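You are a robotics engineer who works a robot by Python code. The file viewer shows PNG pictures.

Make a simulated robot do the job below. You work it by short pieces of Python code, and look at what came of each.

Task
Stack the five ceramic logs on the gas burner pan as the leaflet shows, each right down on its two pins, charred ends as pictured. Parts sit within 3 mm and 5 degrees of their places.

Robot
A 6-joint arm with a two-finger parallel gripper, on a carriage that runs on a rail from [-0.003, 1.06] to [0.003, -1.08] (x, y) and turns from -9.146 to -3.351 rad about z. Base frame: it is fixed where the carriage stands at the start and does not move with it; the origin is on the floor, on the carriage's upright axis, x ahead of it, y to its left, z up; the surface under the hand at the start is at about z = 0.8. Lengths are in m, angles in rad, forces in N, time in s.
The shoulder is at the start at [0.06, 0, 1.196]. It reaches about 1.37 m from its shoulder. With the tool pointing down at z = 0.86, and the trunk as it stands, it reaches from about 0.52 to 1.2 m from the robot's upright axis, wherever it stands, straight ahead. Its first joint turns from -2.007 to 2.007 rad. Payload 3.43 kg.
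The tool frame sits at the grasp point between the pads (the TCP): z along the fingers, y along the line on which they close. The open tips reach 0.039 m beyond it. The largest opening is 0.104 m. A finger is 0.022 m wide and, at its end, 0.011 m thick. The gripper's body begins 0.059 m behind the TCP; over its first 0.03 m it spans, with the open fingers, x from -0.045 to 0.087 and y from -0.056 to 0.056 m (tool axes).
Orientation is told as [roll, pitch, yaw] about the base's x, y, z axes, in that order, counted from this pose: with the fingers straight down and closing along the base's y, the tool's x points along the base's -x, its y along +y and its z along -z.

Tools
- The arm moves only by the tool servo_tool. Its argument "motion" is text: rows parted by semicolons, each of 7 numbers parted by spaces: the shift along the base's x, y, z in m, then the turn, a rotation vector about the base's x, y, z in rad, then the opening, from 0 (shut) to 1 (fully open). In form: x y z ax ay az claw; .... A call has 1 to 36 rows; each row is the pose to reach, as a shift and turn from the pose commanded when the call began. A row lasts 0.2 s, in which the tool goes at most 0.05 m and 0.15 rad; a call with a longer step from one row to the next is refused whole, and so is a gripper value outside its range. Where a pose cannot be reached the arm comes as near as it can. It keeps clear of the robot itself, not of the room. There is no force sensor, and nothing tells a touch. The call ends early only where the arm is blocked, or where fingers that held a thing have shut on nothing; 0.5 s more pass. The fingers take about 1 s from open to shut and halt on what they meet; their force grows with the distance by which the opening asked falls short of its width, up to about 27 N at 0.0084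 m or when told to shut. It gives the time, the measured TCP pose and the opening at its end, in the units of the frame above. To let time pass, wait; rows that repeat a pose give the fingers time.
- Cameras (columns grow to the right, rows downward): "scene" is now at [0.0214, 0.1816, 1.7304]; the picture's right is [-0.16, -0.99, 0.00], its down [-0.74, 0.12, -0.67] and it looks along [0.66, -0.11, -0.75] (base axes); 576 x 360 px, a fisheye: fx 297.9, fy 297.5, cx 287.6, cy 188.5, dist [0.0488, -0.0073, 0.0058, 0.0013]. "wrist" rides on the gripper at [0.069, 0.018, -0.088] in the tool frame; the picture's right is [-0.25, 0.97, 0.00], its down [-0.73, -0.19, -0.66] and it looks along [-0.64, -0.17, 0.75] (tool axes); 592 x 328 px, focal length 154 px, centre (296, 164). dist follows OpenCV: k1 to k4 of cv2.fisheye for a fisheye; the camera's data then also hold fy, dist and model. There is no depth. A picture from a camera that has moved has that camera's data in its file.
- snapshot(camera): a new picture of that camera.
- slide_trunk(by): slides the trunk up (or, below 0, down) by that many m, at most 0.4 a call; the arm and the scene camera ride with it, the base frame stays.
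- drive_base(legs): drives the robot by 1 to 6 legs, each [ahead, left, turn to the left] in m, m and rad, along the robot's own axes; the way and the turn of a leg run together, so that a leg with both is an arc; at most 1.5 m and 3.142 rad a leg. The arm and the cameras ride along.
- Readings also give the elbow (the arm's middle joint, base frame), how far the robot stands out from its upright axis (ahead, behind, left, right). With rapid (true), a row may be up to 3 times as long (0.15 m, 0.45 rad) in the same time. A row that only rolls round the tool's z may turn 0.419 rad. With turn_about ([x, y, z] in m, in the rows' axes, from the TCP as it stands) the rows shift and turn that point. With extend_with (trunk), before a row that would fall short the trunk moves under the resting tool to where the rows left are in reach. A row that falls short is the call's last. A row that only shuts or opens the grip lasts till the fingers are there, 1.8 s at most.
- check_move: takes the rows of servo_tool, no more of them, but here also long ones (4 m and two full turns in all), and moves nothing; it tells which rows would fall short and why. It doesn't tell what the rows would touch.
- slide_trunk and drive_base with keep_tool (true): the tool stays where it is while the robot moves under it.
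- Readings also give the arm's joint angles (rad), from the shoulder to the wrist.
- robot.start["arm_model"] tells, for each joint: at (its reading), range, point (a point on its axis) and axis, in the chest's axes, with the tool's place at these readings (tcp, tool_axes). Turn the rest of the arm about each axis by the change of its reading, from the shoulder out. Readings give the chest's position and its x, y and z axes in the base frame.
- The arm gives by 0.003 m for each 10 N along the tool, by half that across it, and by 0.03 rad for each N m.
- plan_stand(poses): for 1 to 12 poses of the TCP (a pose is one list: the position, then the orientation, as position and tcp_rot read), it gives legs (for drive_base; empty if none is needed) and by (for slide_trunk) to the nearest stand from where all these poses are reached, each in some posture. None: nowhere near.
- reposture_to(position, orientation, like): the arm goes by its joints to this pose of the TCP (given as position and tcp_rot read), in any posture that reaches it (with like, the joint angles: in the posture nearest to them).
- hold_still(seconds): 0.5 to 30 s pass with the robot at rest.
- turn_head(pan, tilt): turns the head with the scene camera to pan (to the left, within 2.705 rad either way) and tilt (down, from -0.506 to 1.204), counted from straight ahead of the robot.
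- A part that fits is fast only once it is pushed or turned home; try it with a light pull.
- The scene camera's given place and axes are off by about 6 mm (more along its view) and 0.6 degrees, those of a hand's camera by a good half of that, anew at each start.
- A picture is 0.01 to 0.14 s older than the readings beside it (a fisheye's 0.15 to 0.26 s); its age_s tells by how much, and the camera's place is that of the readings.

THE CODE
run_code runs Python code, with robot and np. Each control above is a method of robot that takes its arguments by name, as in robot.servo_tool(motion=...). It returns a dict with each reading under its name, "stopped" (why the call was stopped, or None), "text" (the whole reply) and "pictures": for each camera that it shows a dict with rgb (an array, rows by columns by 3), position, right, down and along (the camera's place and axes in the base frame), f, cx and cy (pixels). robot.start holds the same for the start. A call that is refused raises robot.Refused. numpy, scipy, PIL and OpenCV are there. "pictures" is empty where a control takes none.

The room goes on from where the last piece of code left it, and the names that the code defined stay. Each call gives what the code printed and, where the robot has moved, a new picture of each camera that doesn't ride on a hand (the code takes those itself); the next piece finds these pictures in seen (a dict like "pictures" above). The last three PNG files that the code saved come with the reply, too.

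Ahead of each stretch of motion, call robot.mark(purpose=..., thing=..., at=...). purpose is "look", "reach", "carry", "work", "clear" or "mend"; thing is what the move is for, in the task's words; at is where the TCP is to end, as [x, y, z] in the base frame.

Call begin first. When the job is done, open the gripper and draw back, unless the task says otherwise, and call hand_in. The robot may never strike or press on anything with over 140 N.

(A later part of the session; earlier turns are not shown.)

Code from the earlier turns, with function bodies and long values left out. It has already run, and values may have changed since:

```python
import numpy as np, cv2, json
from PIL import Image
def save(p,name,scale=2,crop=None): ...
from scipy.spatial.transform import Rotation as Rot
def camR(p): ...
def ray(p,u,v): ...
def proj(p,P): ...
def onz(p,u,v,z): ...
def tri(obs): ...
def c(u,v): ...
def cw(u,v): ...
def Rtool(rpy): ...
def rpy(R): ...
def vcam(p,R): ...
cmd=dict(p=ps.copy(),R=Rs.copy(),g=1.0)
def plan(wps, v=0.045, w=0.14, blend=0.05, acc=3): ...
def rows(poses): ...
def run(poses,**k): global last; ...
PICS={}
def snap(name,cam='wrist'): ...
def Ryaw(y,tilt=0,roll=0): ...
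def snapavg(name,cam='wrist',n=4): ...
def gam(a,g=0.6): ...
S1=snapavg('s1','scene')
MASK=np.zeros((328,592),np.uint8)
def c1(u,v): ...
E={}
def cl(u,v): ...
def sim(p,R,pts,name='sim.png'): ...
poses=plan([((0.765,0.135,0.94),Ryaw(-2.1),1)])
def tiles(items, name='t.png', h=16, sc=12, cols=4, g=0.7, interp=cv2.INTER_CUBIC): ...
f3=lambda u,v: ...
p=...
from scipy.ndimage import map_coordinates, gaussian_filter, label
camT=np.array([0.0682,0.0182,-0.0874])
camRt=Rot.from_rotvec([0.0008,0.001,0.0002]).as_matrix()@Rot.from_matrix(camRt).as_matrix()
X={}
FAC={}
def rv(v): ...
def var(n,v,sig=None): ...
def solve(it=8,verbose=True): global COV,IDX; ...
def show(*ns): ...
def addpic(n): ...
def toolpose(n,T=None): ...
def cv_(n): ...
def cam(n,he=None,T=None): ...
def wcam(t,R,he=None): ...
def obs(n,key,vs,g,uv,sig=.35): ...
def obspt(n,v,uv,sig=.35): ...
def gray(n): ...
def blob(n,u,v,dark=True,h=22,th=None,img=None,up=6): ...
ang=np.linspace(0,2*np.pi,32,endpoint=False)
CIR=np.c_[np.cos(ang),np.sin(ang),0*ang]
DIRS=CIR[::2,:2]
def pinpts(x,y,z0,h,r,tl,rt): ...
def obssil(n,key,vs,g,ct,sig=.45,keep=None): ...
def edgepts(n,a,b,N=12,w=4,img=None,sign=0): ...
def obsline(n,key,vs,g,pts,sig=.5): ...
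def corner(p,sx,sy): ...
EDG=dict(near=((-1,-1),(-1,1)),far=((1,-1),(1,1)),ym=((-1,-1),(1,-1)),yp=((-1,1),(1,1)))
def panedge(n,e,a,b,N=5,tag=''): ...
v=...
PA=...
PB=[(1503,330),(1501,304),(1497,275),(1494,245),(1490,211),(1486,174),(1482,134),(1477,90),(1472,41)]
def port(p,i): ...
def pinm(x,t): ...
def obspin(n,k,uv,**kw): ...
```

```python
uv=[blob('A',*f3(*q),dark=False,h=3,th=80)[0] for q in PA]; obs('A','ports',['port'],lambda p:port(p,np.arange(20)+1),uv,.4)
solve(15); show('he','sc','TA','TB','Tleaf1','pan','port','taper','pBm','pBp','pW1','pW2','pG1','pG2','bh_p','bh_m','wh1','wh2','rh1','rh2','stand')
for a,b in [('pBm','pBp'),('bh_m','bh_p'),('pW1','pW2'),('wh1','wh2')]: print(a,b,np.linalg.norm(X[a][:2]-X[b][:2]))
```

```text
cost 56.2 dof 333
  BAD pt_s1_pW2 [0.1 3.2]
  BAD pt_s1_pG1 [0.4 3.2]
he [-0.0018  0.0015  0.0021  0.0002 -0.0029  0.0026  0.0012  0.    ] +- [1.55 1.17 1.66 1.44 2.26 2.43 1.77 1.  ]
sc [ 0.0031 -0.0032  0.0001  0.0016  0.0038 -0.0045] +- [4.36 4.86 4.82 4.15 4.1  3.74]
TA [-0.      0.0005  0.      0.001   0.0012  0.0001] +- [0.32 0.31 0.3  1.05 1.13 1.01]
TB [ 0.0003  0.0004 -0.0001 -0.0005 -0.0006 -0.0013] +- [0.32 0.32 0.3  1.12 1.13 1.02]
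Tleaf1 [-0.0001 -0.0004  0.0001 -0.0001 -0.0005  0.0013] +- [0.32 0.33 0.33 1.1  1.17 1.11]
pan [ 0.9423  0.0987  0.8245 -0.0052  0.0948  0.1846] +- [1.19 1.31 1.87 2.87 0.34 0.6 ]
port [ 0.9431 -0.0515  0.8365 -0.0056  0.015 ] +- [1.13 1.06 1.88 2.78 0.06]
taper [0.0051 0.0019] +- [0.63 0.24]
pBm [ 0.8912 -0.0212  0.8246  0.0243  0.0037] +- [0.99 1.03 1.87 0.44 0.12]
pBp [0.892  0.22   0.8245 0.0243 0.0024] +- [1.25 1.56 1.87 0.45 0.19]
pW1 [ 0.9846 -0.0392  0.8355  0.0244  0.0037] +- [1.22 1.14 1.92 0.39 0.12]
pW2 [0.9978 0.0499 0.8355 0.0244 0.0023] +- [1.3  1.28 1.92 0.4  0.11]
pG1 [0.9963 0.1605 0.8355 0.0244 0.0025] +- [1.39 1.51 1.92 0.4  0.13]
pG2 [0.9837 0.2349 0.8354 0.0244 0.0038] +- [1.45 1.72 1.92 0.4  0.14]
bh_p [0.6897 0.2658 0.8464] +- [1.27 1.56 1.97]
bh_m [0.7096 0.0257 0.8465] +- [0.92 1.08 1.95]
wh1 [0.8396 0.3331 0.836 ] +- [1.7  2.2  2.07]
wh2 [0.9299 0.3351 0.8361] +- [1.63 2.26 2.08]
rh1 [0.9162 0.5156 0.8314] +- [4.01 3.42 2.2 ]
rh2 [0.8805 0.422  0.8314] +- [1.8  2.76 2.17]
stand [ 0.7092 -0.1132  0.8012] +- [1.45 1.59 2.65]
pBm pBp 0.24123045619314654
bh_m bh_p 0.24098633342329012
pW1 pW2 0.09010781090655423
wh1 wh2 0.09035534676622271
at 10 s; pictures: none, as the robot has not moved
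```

```python
def ortho(n,z,xr,yr,res=.0003,name='o.png',g=.7,step=.02):
    c=cam(n); xs=np.arange(xr[1],xr[0],-res); ys=np.arange(yr[1],yr[0],-res); XX,YY=np.meshgrid(xs,ys,indexing='ij')
    uv=proj(c,np.c_[XX.ravel(),YY.ravel(),np.full(XX.size,z)]).reshape(*XX.shape,2).astype(np.float32)
    im=cv2.remap(gam(PICS[n]['rgb'],g),uv[...,0],uv[...,1],cv2.INTER_CUBIC)
    for x in np.arange(np.ceil(xr[0]/step)*step,xr[1],step):
        r=int((xr[1]-x)/res); cv2.putText(im,'%.2f'%x,(0,r+4),0,.45,(255,255,0))
        for y in np.arange(np.ceil(yr[0]/step)*step,yr[1],step):
            cc=int((yr[1]-y)/res); cv2.drawMarker(im,(cc,r),(0,255,255),cv2.MARKER_CROSS,7,1); cv2.putText(im,'%.2f'%y,(cc-16,12),0,.45,(255,255,0))
    Image.fromarray(im).save(name)
ortho('B',.822,(.58,.78),(-.06,.36),name='o1.png'); ortho('B',.845,(.58,.78),(-.06,.36),name='o2.png')
for n,k,uv in [('B','bh_p',f3(441,205)),('B','bh_m',f3(951,531)),('A','wh1',f3(305,464)),('A','wh2',f3(142,292))]:
    ct=blob(n,*uv,h=7)[1]; Q=np.array([onz(cam(n),*q,X[k][2]) for q in ct]); print(k,np.ptp(Q,axis=0))
T3=lambda *o: tri([(cam(n),*uv) for n,uv in o])
print('rack corner',T3(('B',f3(833,562)),('s1',c1(1297,805)),('w0',cw(740,633))))
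print('grey card',T3(('B',f3(283,400)),('leaf1',cl(1480,526))),T3(('B',f3(462,479)),('leaf1',cl(1428,526))))
print('rack L',T3(('A',f3(235,657)),('leaf1',cl(1728,574))))
```

```text
bh_p [0.0064 0.0068 0.    ]
bh_m [0.0093 0.0094 0.    ]
wh1 [0.0083 0.0087 0.    ]
wh2 [0.0058 0.0058 0.    ]
rack corner (array([0.6419, 0.0535, 0.8448]), [array([0.21, 0.12]), array([-0.1 ,  0.04]), array([-0.01, -0.03])])
grey card (array([0.6154, 0.2699, 0.887 ]), [array([-0.05,  0.07]), array([-0.01, -0.03])]) (array([0.6162, 0.2179, 0.8863]), [array([-0.44,  0.72]), array([-0.13, -0.3 ])])
rack L (array([0.6327, 0.5176, 0.843 ]), [array([-0.02,  0.02]), array([ 0.01, -0.02])])
at 10 s; pictures: o1.png, o2.png
```

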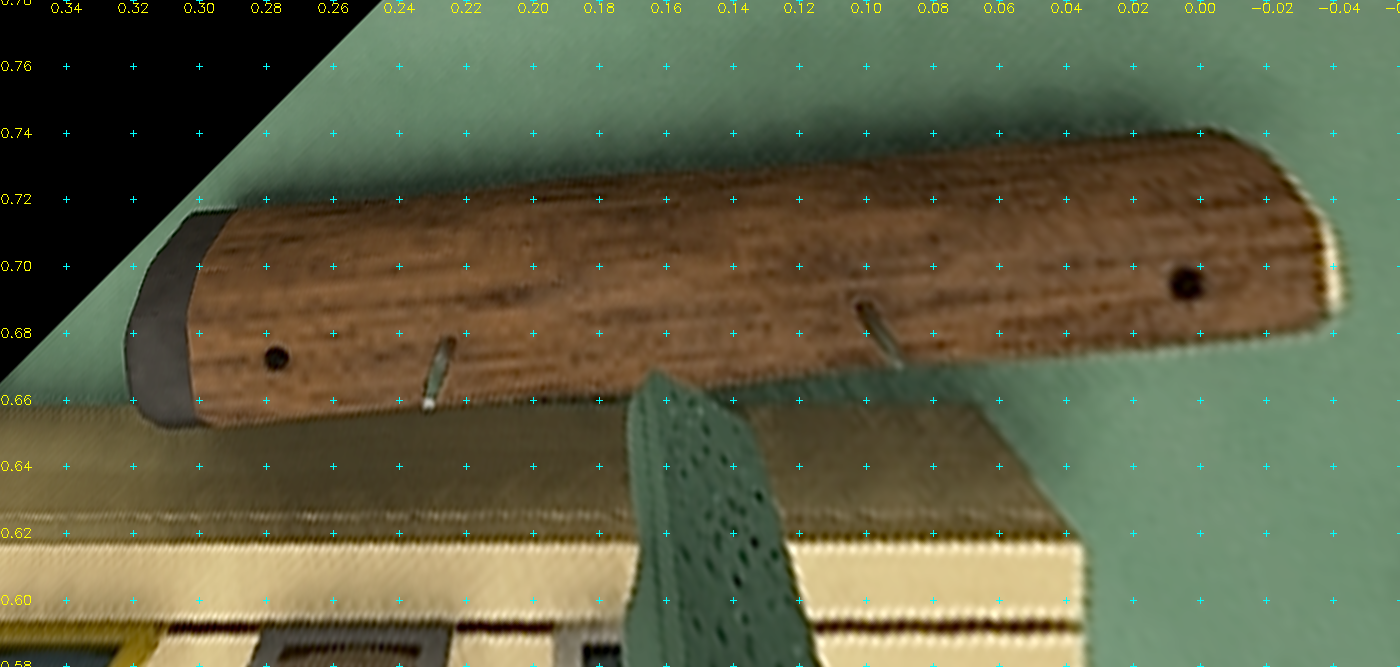

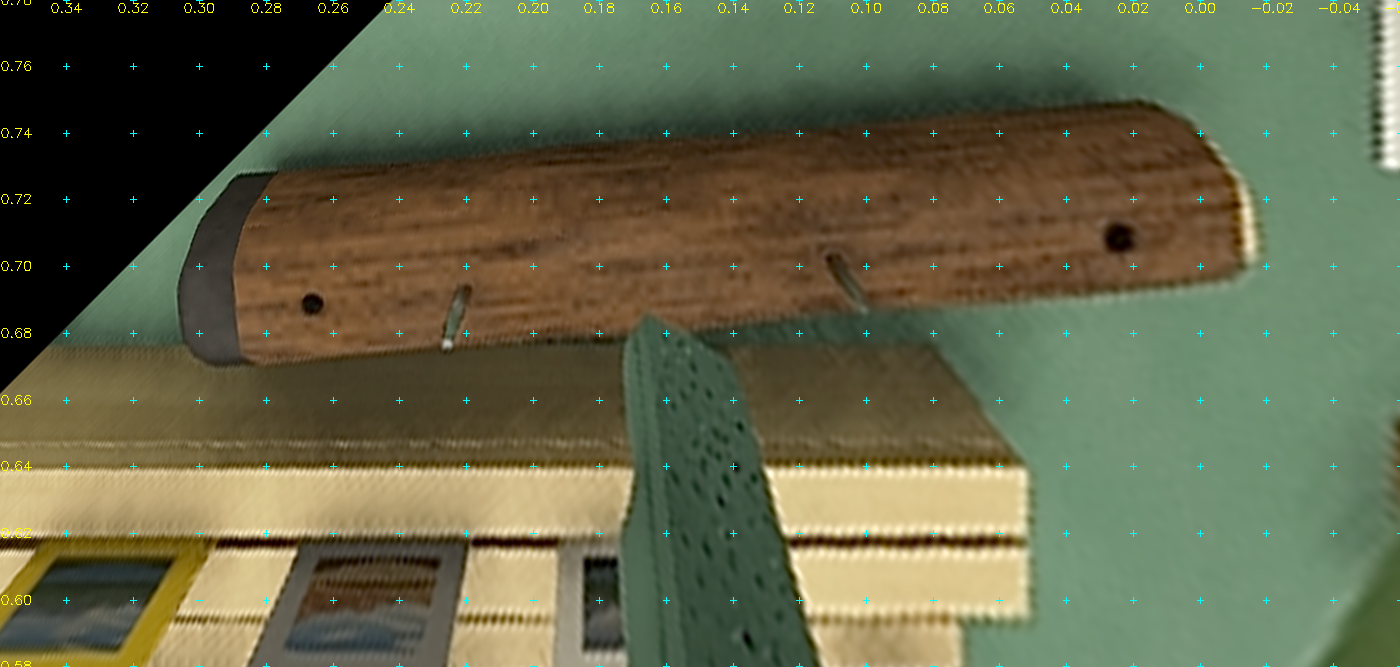

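```python
tc=wcam(np.zeros(3),np.eye(3))
def onx(u,v,x):
    d=ray(tc,u,v); return tc['position']+d*(x-tc['position'][0])/d[0]
def ony(u,v,y):
    d=ray(tc,u,v); return tc['position']+d*(y-tc['position'][1])/d[1]
save(gam(PICS['B']['rgb'],.55),'f.png',5,(140,85,480,250))
for q in [(1062,310),(1092,299),(1135,345),(1170,348),(1397,568),(1208,468),(1187,468),(697,398),(680,402),(640,460),(618,472),(465,700),(583,582),(600,572)]: print(q,onx(*f3(*q),.011))
for q in [(1062,310),(1060,365),(1187,468),(1165,555)]: print(q,ony(*f3(*q),.052))
for q in [(705,400),(736,452),(600,572),(660,630)]: print(q,ony(*f3(*q),-.052))
```

```text
(1062, 310) [0.011  0.0532 0.0399]
(1092, 299) [0.011  0.0616 0.0421]
(1135, 345) [0.011  0.0614 0.0128]
(1170, 348) [0.011  0.0667 0.0082]
(1397, 568) [ 0.011   0.0657 -0.051 ]
(1208, 468) [ 0.011   0.0561 -0.0292]
(1187, 468) [ 0.011   0.0534 -0.0284]
(697, 398) [ 0.011  -0.0567  0.0426]
(680, 402) [ 0.011  -0.0628  0.0429]
(640, 460) [ 0.011  -0.0634  0.013 ]
(618, 472) [ 0.011  -0.0684  0.0095]
(465, 700) [ 0.011  -0.0669 -0.0507]
(583, 582) [ 0.011  -0.057  -0.0286]
(600, 572) [ 0.011  -0.0542 -0.0267]
(1062, 310) [0.013  0.052  0.0354]
(1060, 365) [-0.0043  0.052   0.0384]
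(1187, 468) [ 0.0134  0.052  -0.0308]
(1165, 555) [-0.0085  0.052  -0.0296]
(705, 400) [ 0.0118 -0.052   0.038 ]
(736, 452) [-0.0083 -0.052   0.0381]
(600, 572) [ 0.0126 -0.052  -0.0285]
(660, 630) [-0.0078 -0.052  -0.0287]
at 10 s; pictures: f.png
```

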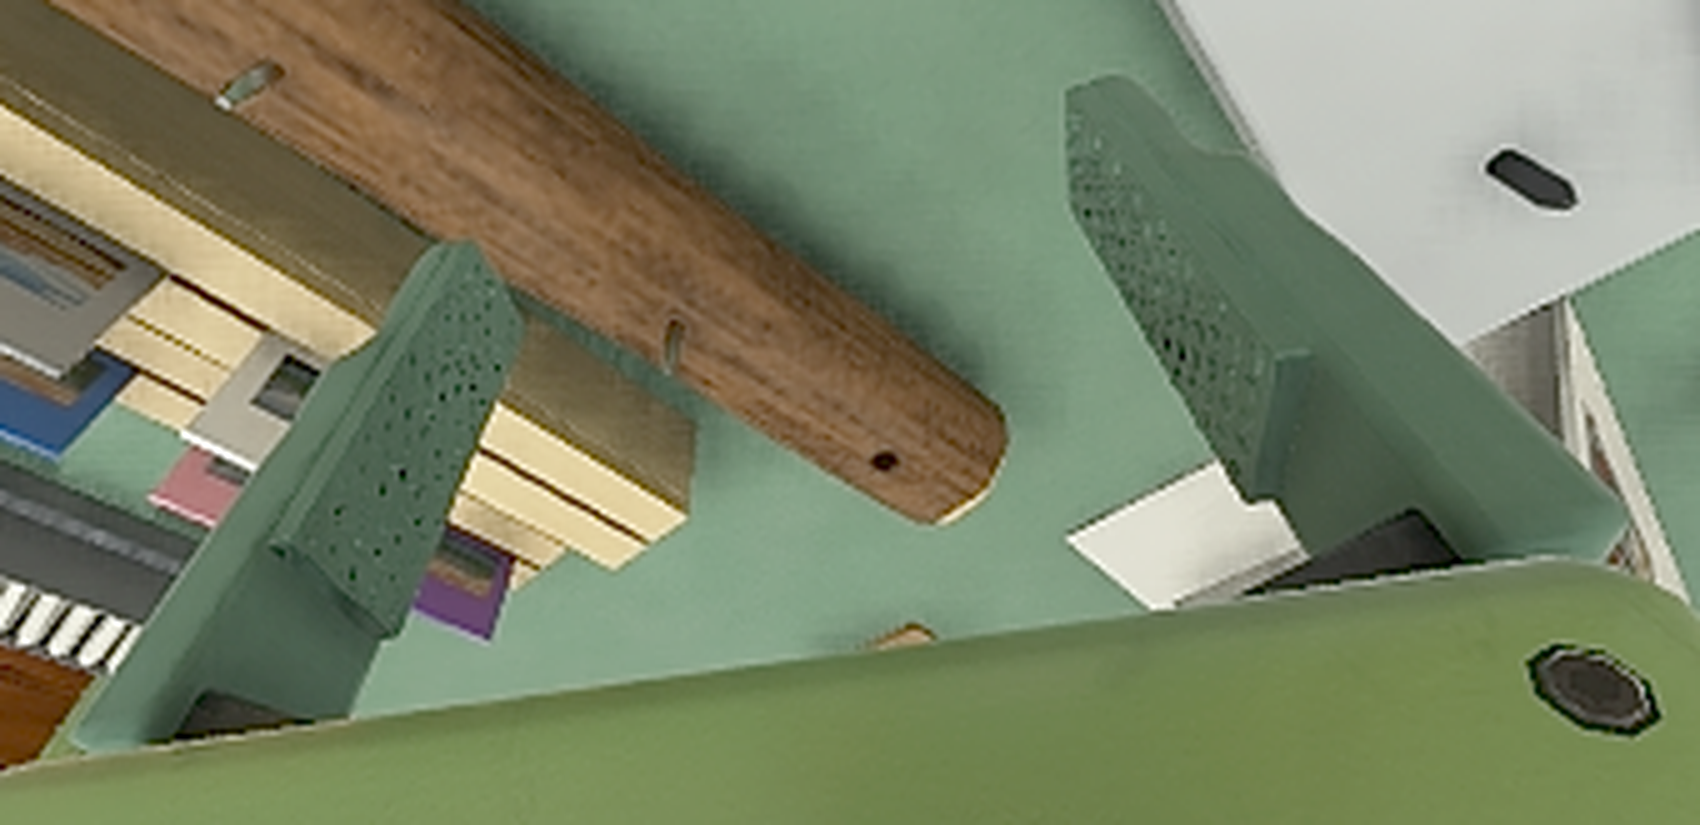

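```python
def yaw_of(d): return (np.arctan2(d[1],d[0])-np.pi+np.pi)%(2*np.pi)-np.pi
gc=(X['bh_p']+X['bh_m'])/2; gy=yaw_of(X['bh_p']-X['bh_m']); print(gc,gy)
Rg=Ryaw(gy); go=.072/.104
robot.mark(purpose='reach',thing='brown ceramic log',at=[gc[0],gc[1],0.847])
poses=plan([((gc[0],gc[1],.925),Rg,go),((gc[0],gc[1],.847),Rg,go)],v=.022,w=.12,blend=.025)
for p,R,g in poses: print(p,rpy(R)[2].round(3),round(g,2))
r=run(poses)
p=snapavg('C',n=6); save(gam(p['rgb'],.7),'w.png',3)
```

```text
[0.6997 0.1457 0.8464] -1.4878795134644043
[0.7609 0.1357 0.9391] -2.062 0.98
[0.7527 0.137  0.9372] -1.985 0.94
[0.7404 0.139  0.9343] -1.869 0.88
[0.7281 0.1411 0.9315] -1.754 0.83
[0.7158 0.1431 0.9287] -1.639 0.77
[0.7054 0.1448 0.9229] -1.524 0.71
[0.7003 0.1456 0.9095] -1.488 0.69
[0.6997 0.1457 0.8893] -1.488 0.69
[0.6997 0.1457 0.8681] -1.488 0.69
[0.6997 0.1457 0.854 ] -1.488 0.69
[0.6997 0.1457 0.847 ] -1.488 0.69
t 12.2 rows 11 stopped None pos [0.7005, 0.1465, 0.845] rot [-0.003, 0.0, -1.486] gap 0.0711 err [ 0.0008  0.0008 -0.002 ] [-0.0003  0.003   0.0019] chest [-0.0008, -0.0005, 1.1952]
at 12 s; pictures: scene, w.png
```

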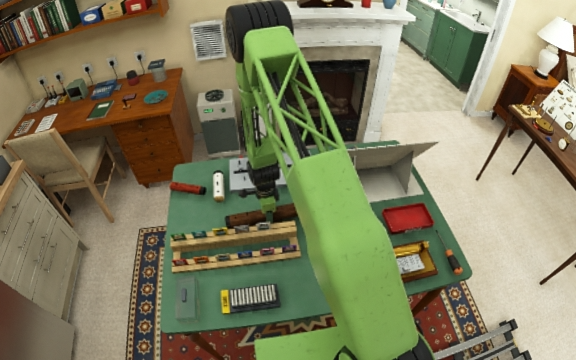

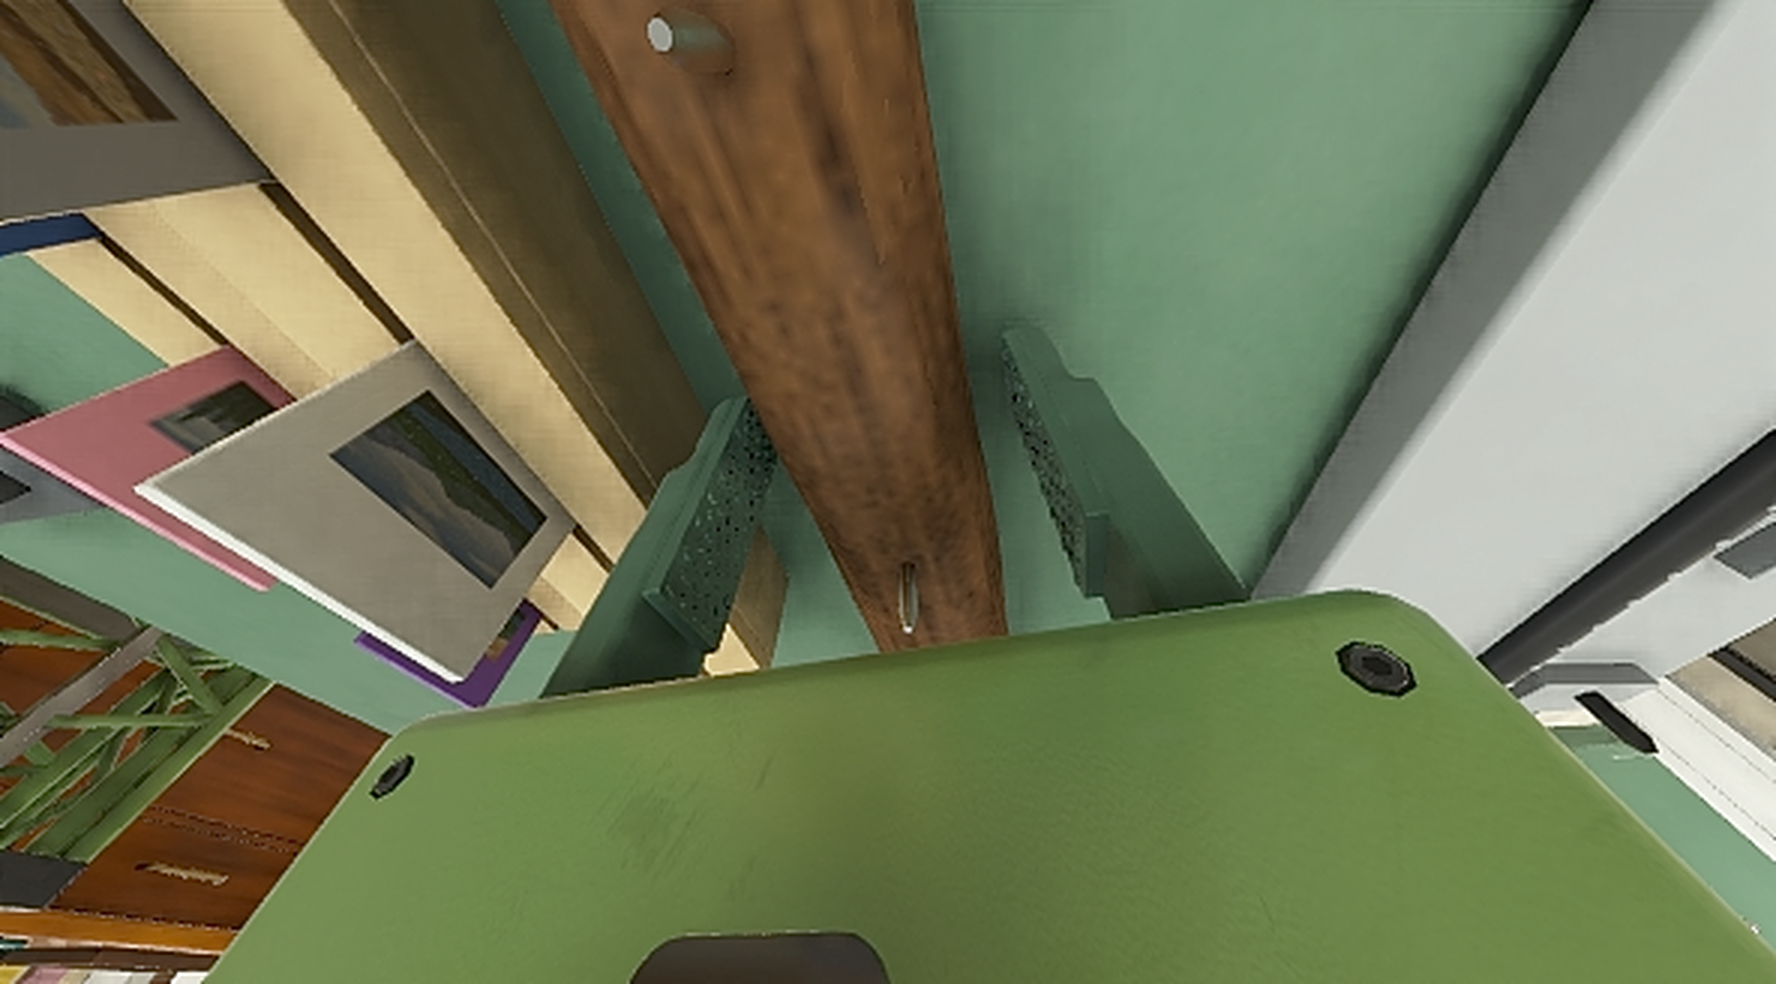

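```python
r=run([(cmd['p'],cmd['R'],0.0)])
pc=(X['pBm'][:3]+X['pBp'][:3])/2; py=yaw_of(X['pBp']-X['pBm']); print(pc,py)
robot.mark(purpose='carry',thing='brown ceramic log',at=[pc[0],pc[1],0.871])
p=snapavg('C2',n=3)
poses=plan([((gc[0]+.004,gc[1],.92),Rg,0),((.847,pc[1],.917),Ryaw(py),0)],v=.028,blend=.04)
r=run(poses)
p=snapavg('D',n=6); save(gam(p['rgb'],.7),'w.png',3)
```

```text
t 13.3 rows 1 stopped None pos [0.7012, 0.1463, 0.8459] rot [-0.001, 0.0, -1.486] gap 0.055 err [ 0.0015  0.0006 -0.0011] [-0.0001  0.001   0.0019] chest [-0.0009, -0.0005, 1.1952]
[0.8916 0.0994 0.8245] -1.573757954436238
t 14.5 rows 10 stopped stopped in row 5: the held thing left the tool; the commanded pose is now the measured one pos [0.7255, 0.1397, 0.9153] rot [0.001, 0.0, -1.499] gap 0.0 err [-0.1215  0.0403 -0.0017] [ 0.     -0.001   0.0748] chest [-0.0009, -0.0005, 1.1952]
at 15 s; pictures: scene, w.png
```

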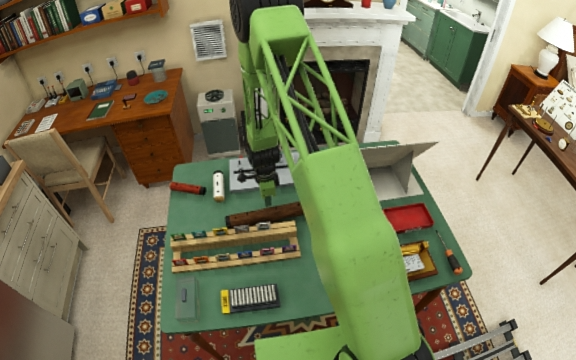

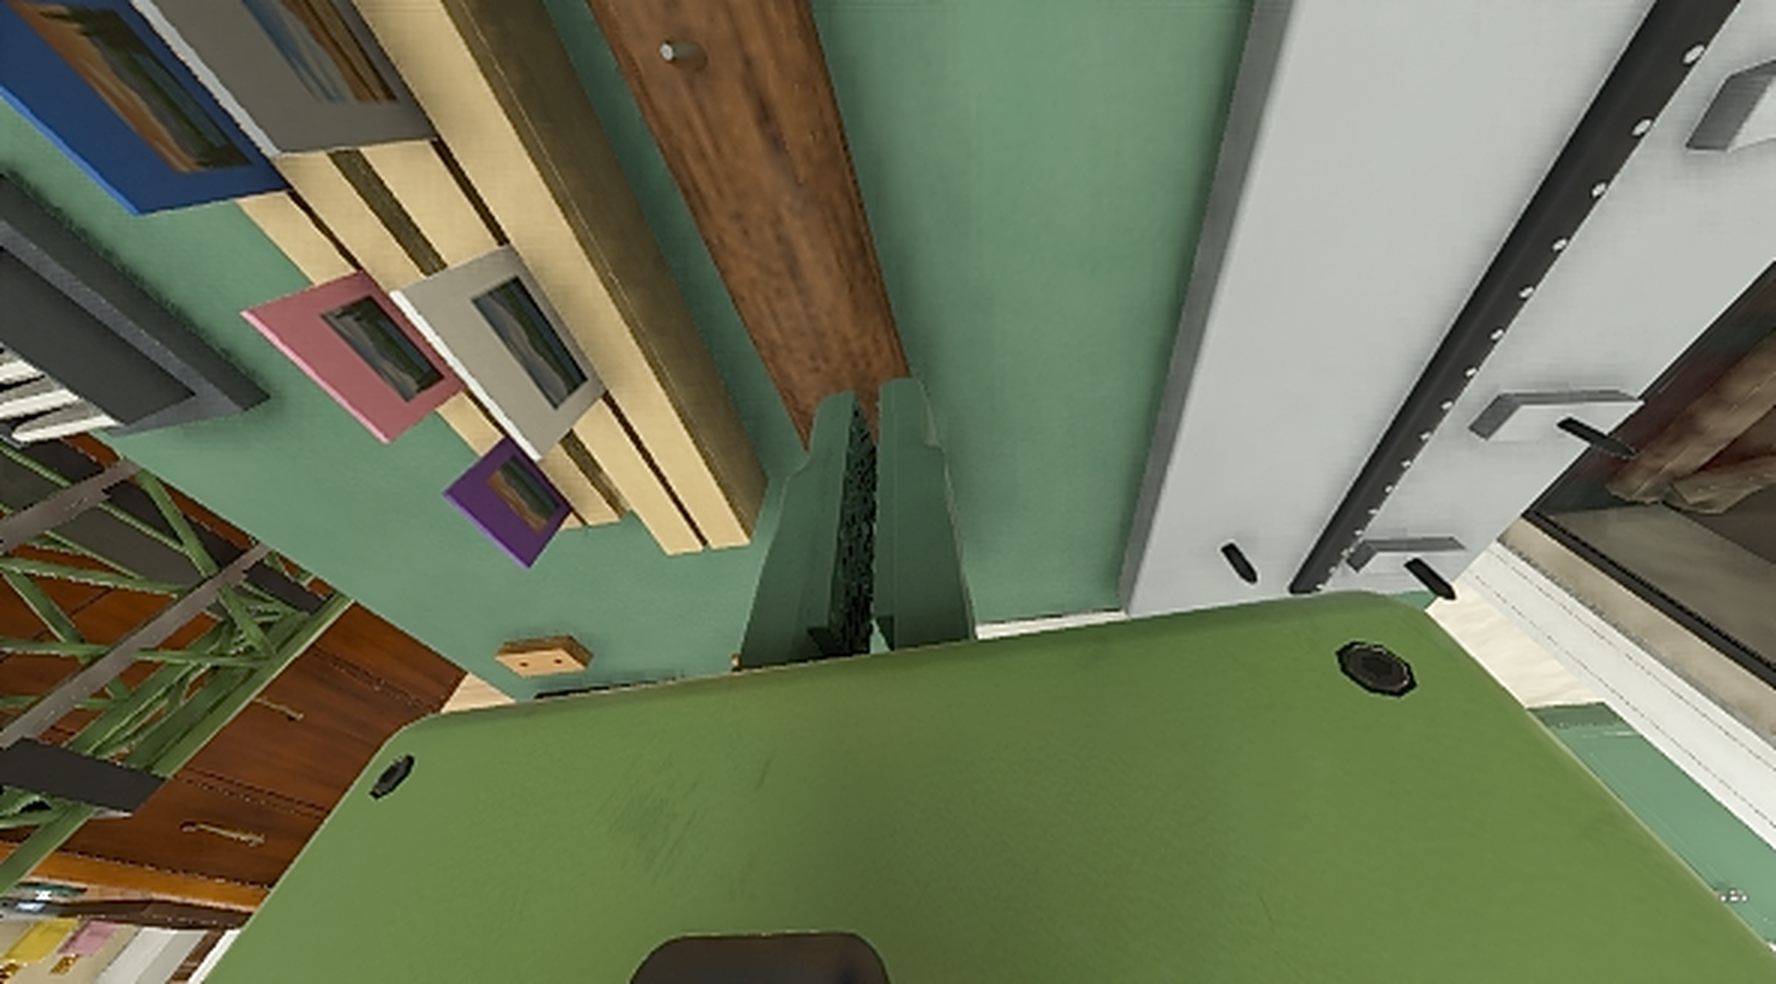

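```python
print(last['text'])
cmd['p']=np.array(last['position']); cmd['R']=Rtool(last['tcp_rot']); cmd['g']=0.0
save(np.hstack([gam(PICS[n]['rgb'][0:250,160:430],.55) for n in('C','C2')]),'a.png',3.3)
S2=snapavg('s2','scene'); save(np.vstack([gam(q['rgb'][190:240,165:330],.8) for q in (S1,S2)]),'s.png',10)
save(gam(PICS['leaf1']['rgb'][::-1,::-1],.6),'l.png',12,(420,180,560,240))
```

```text
time_s: 14.5
position: [0.7255, 0.1397, 0.9153]
tcp_rot: [0.001, 0.0, -1.499]
finger_gap: 0.0
joint angles: [-0.206, 0.913, 0.0, 2.1, 0.003, 0.129, 1.703]
elbow: [0.6183, 0.1162, 1.5791]
joints allow a turn about the tool's z of: [1.396, -4.712]
trunk travel left (down, up): [-0.811, 0.179]
robot x, y, heading: [0.0011, 0.0035, 0.003]
stands out: [0.784, 0.247, 1.29, 1.31]
chest position: [-0.0009, -0.0005, 1.1952]
chest axes: [[1.0, 0.0, 0.0], [0.0, 1.0, 0.0], [0.0, 0.0, 1.0]]
head pan, tilt: [-0.159, 0.843]
stopped in row 5: the held thing left the tool; the commanded pose is now the measured one
at 15 s; pictures: a.png, s.png, l.png
```

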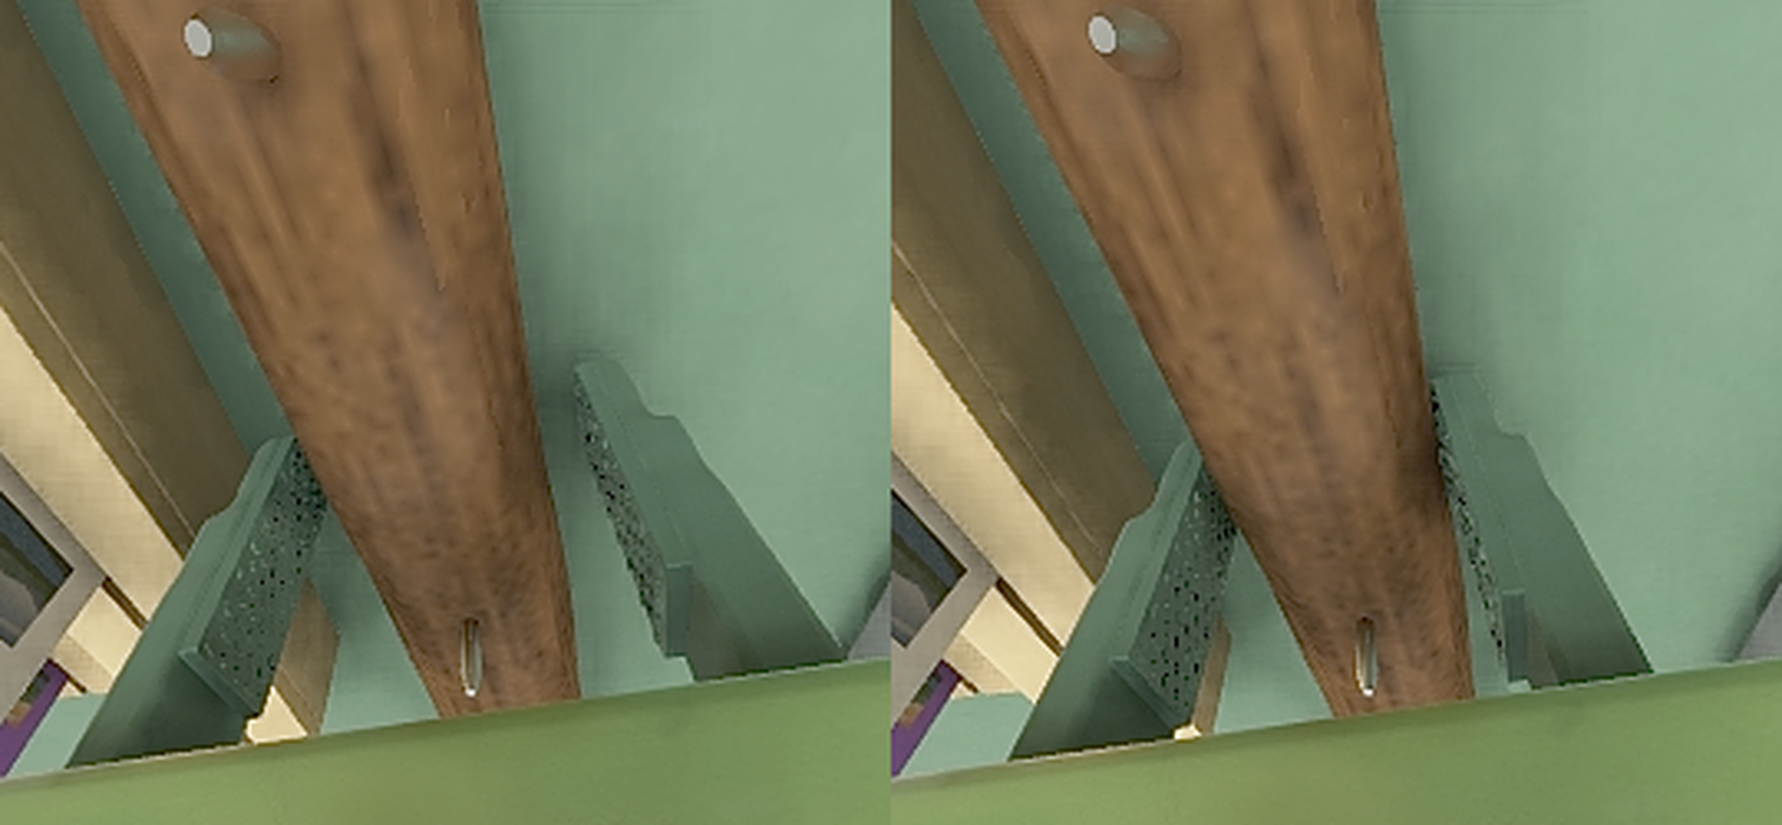

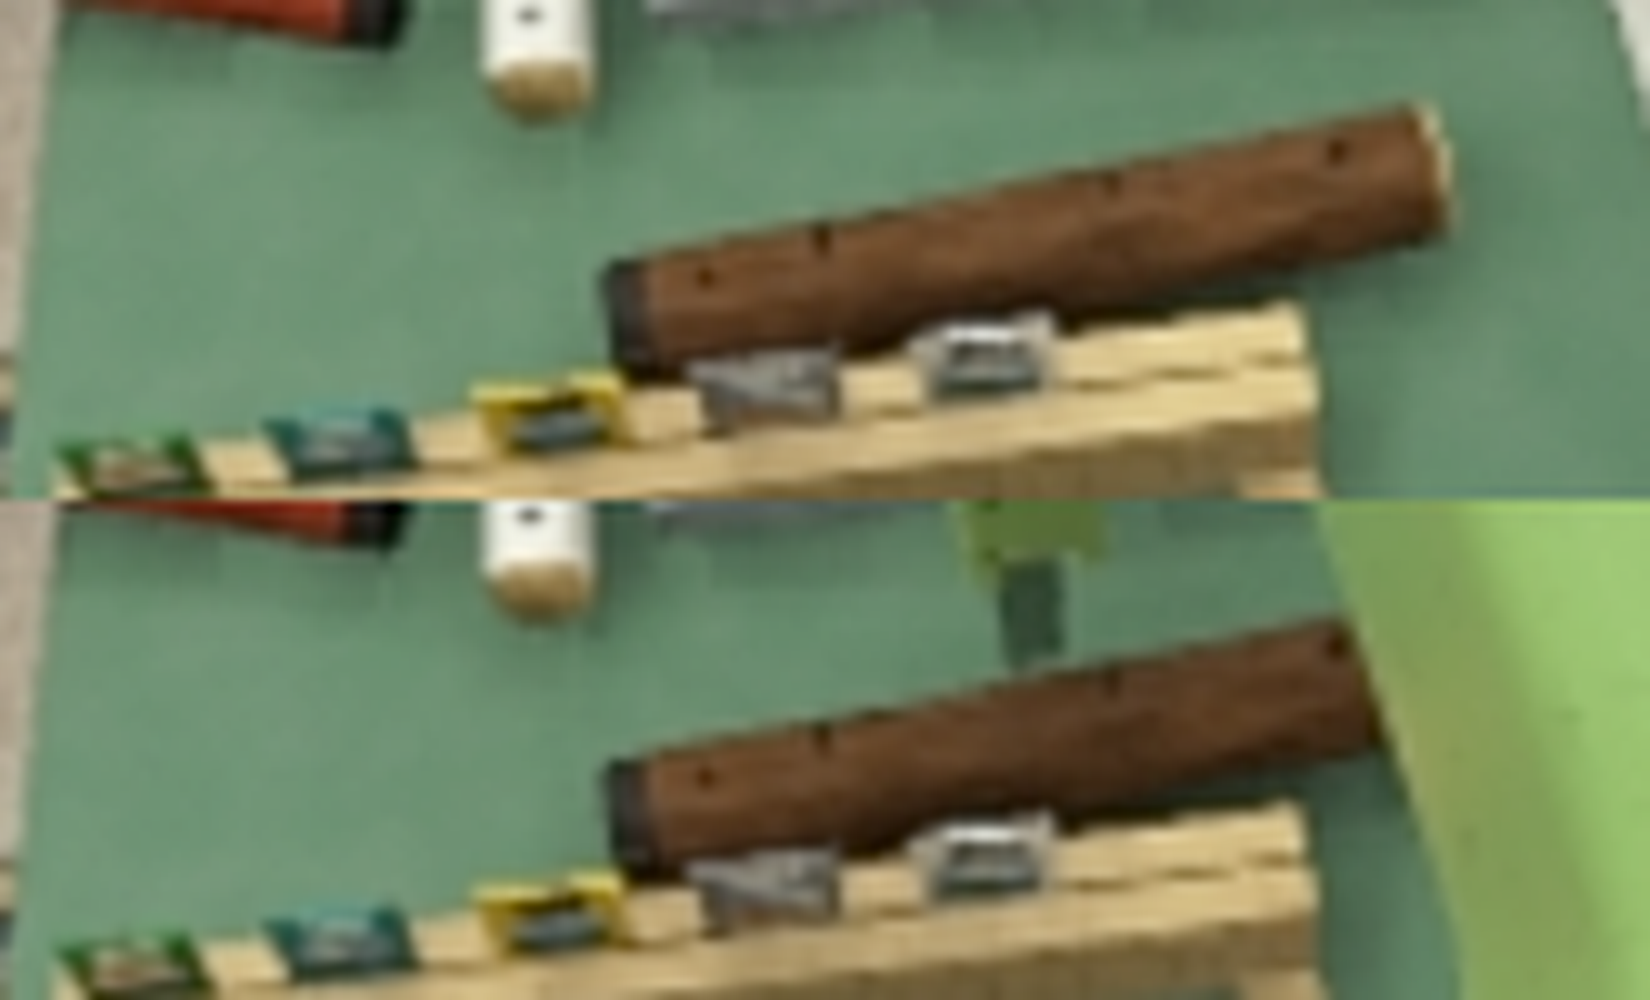

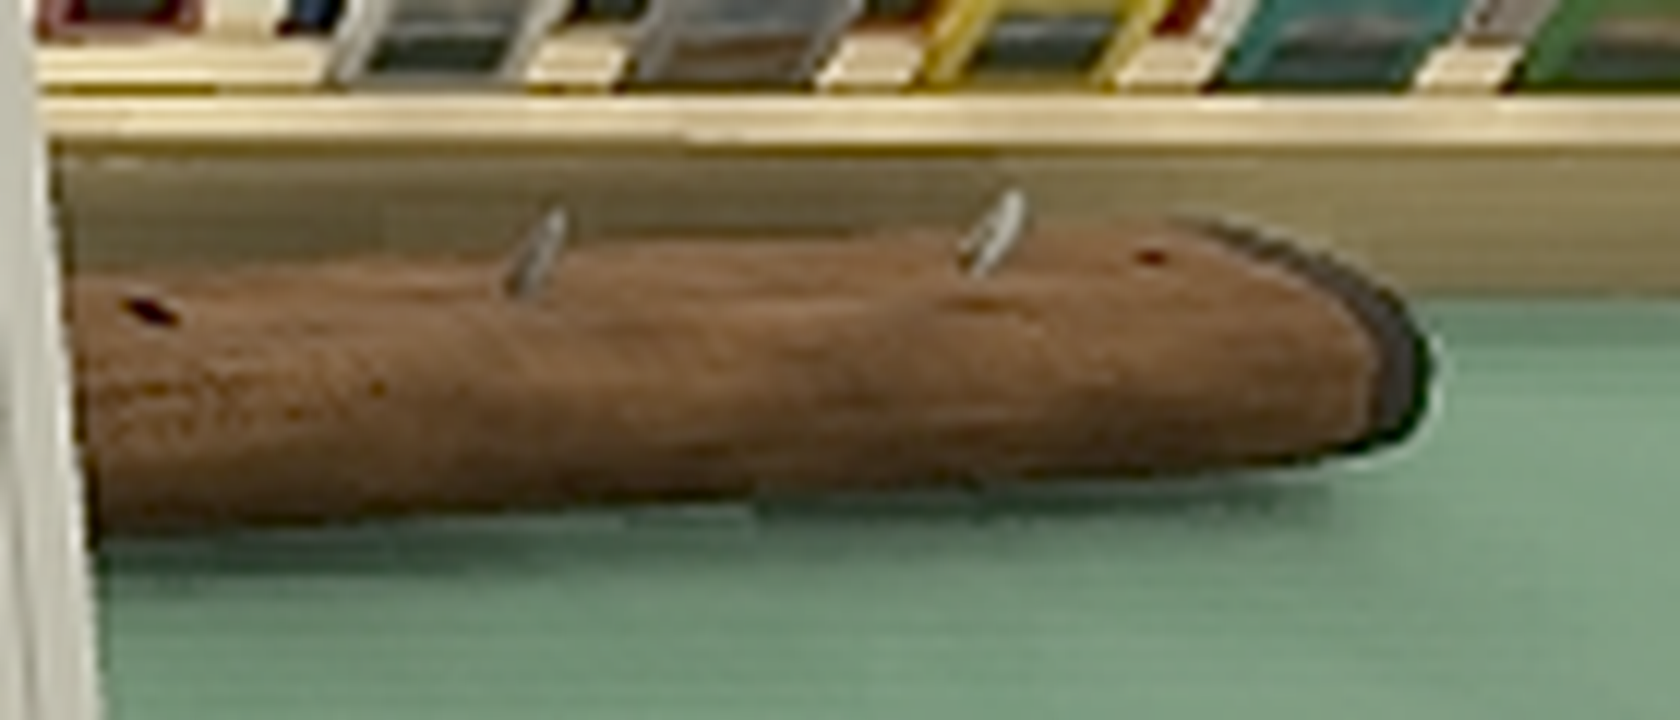

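```python
for n in ['C','C2','D']: addpic(n)
panedge('D','near',f3(1288,10),f3(1132,600),8)
obspin('D','pBm',f3(1239,563),th=95)
PD=[(1694,54),(1642,126),(1598,190),(1559,245),(1526,292),(1497,335),(1471,373),(1447,406),(1425,436),(1406,464),(1389,490)]
pp=proj(cam('D'),port(X['port'],np.arange(21))); ii=np.array([np.linalg.norm(pp-f3(*q),axis=1).argmin() for q in PD]); print(ii)
obs('D','ports',['port'],lambda p:port(p,ii),[f3(*q) for q in PD],.6)
var('bt_p',[.693,.22,.866],[.02]*3); var('bt_m',[.703,.11,.866],[.02]*3)
for n,k,uv in [('B','bt_p',f3(554,317)),('C','bt_p',f3(660,35)),('C','bt_m',f3(908,629)),('C2','bt_p',(160+(1103-891)/3.3-.5,35/3.3-.5)),('C2','bt_m',(160+(1367-891)/3.3-.5,692/3.3-.5))]:
    c_=blob(n,*uv,dark=False,h=8,th=105)[0] if k=='bt_p' else np.array(uv); print(n,k,c_-uv); obspt(n,k,c_,.4)
obspt('B','bt_m',f3(824,477),.7)
FAC['bline']=(['bh_p','bh_m','bt_p','bt_m'],lambda a,b,c,d:np.array([np.cross(a-b,c-b)[2]/.241,np.cross(a-b,d-b)[2]/.241,c[2]-d[2]])/.0002)
solve(); show('he','TC','TC2','TD','pan','bh_p','bh_m','bt_p','bt_m','stand')
print('log shift', onz(cam('D'),*blob('D',*f3(668,51),dark=False,h=8,th=105)[0],X['bt_p'][2])-X['bt_p'])
import matplotlib; matplotlib.use('Agg')
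```

```text
[15 14 13 12 11 10  9  8  7  6  5]
B bt_p [ 0.1737 -0.1526]
C bt_p [-0.0231 -0.0783]
C bt_m [0. 0.]
C2 bt_p [-0.2123 -0.061 ]
C2 bt_m [0. 0.]
cost 100.3 dof 412
  BAD pt_s1_pW2 [0.1 3.1]
  BAD pt_s1_pG1 [0.4 3.2]
he [-0.0034  0.0006  0.0022  0.0006 -0.0006  0.0019  0.0004  0.    ] +- [0.92 0.79 1.63 1.22 1.71 2.3  1.61 1.  ]
TC [ 0.0003 -0.0002 -0.0003  0.0001  0.0004 -0.0015] +- [0.24 0.23 0.28 1.19 1.2  1.14]
TC2 [ 0.0001 -0.0004 -0.0006  0.0001  0.     -0.0005] +- [0.24 0.23 0.28 1.19 1.2  1.14]
TD [ 0.0003 -0.     -0.0008 -0.0002  0.0008 -0.0001] +- [0.28 0.3  0.28 1.09 1.07 1.01]
pan [ 0.9409  0.0991  0.825  -0.004   0.0946  0.1844] +- [0.8  0.81 1.79 2.68 0.28 0.52]
bh_p [0.6883 0.2655 0.8466] +- [0.91 1.05 1.86]
bh_m [0.7088 0.0258 0.8467] +- [0.6  0.66 1.85]
bt_p [0.6921 0.2208 0.8658] +- [0.79 0.9  1.82]
bt_m [0.7016 0.1093 0.8658] +- [0.6  1.11 1.81]
stand [ 0.7086 -0.113   0.8012] +- [1.4  1.53 2.51]
log shift [ 0.0013 -0.0004  0.    ]
Traceback (most recent call last):
  File "code18", line 15, in <module>
    import matplotlib; matplotlib.use('Agg')
    ^^^^^^^^^^^^^^^^^
ModuleNotFoundError: No module named 'matplotlib'
at 15 s; pictures: none, as the robot has not moved
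```

```python
o=(X['bh_p']+X['bh_m'])/2; o[2]=0; a=X['bh_p']-X['bh_m']; a[2]=0; a/=np.linalg.norm(a); b=np.cross(a,[0,0,1])
im=np.full((800,1000,3),255,np.uint8); P2=lambda P:(int(500+(P-o)@b*1e4),int(750-(P[2]-.795)*1e4))
for z in np.arange(.80,.87,.01): cv2.line(im,(0,int(750-(z-.795)*1e4)),(1000,int(750-(z-.795)*1e4)),(220,220,220)); cv2.putText(im,'%.2f'%z,(0,int(750-(z-.795)*1e4)),0,.5,(0,0,0))
for s_ in range(100,1000,100): cv2.line(im,(s_,0),(s_,800),(220,220,220))
rg=lambda n:PICS[n]['rgb'][...,0].astype(float)-PICS[n]['rgb'][...,1]
for n,p_,q_ in [('B',(560,160),(900,415)),('B',(850,500),(950,558)),('C',(600,100),(720,340)),('C',(925,100),(958,330)),('D',(640,110),(780,380)),('D',(835,100),(895,340)),('A',(720,579),(880,580))]:
    e=edgepts(n,f3(*p_),f3(*q_),3,img=rg(n)); cc=cam(n)
    for q in e: cv2.line(im,P2(cc['position']),P2(cc['position']+ray(cc,*q)*.5),(0,0,255))
cc=cam('B'); s0=(onz(cc,*f3(357,120),.8462)-o)@a; print(s0)
for q in [(436,63),(420,66),(405,70),(385,76),(372,92),(358,112),(355,140),(354,165),(355,195)]:
    d=ray(cc,*f3(*q)); P=cc['position']+d*(s0-(cc['position']-o)@a)/(d@a); cv2.circle(im,P2(P),4,(255,0,0),-1)
t,R=toolpose('C2')
for sg in (1,-1): cv2.line(im,P2(t+R@[0,sg*.0275,.039]),P2(t+R@[0,sg*.0275,-.029]),(0,160,0),2)
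Image.fromarray(im).save('x.png')
tc=wcam(np.zeros(3),np.eye(3))
for nm,off,qs in [('C',0,[(573,368),(605,354),(672,416),(667,565),(180,650),(207,520),(278,440)]),('C2',891,[(1433,379),(1478,368),(1522,435),(1503,591),(1113,660),(1127,523)])]:
    for q in qs: print(nm,q,onx(160+(q[0]-off)/3.3-.5,q[1]/3.3-.5,.0125))
save(gam(PICS['C2']['rgb'],.5),'a.png',9,(185,95,400,225))
```

```text
0.14338856622079124
C (573, 368) [0.0125 0.0343 0.0284]
C (605, 354) [0.0125 0.0422 0.0316]
C (672, 416) [ 0.0125  0.0467 -0.001 ]
C (667, 565) [ 0.0125  0.0347 -0.0367]
C (180, 650) [ 0.0125 -0.0386 -0.0365]
C (207, 520) [ 0.0125 -0.0483 -0.0009]
C (278, 440) [ 0.0125 -0.04    0.029 ]
C2 (1433, 379) [0.0125 0.0269 0.0267]
C2 (1478, 368) [0.0125 0.0371 0.0267]
C2 (1522, 435) [ 0.0125  0.0386 -0.0042]
C2 (1503, 591) [ 0.0125  0.0269 -0.0395]
C2 (1113, 660) [ 0.0125 -0.0299 -0.0399]
C2 (1127, 523) [ 0.0125 -0.0402 -0.0044]
at 15 s; pictures: x.png, a.png
```

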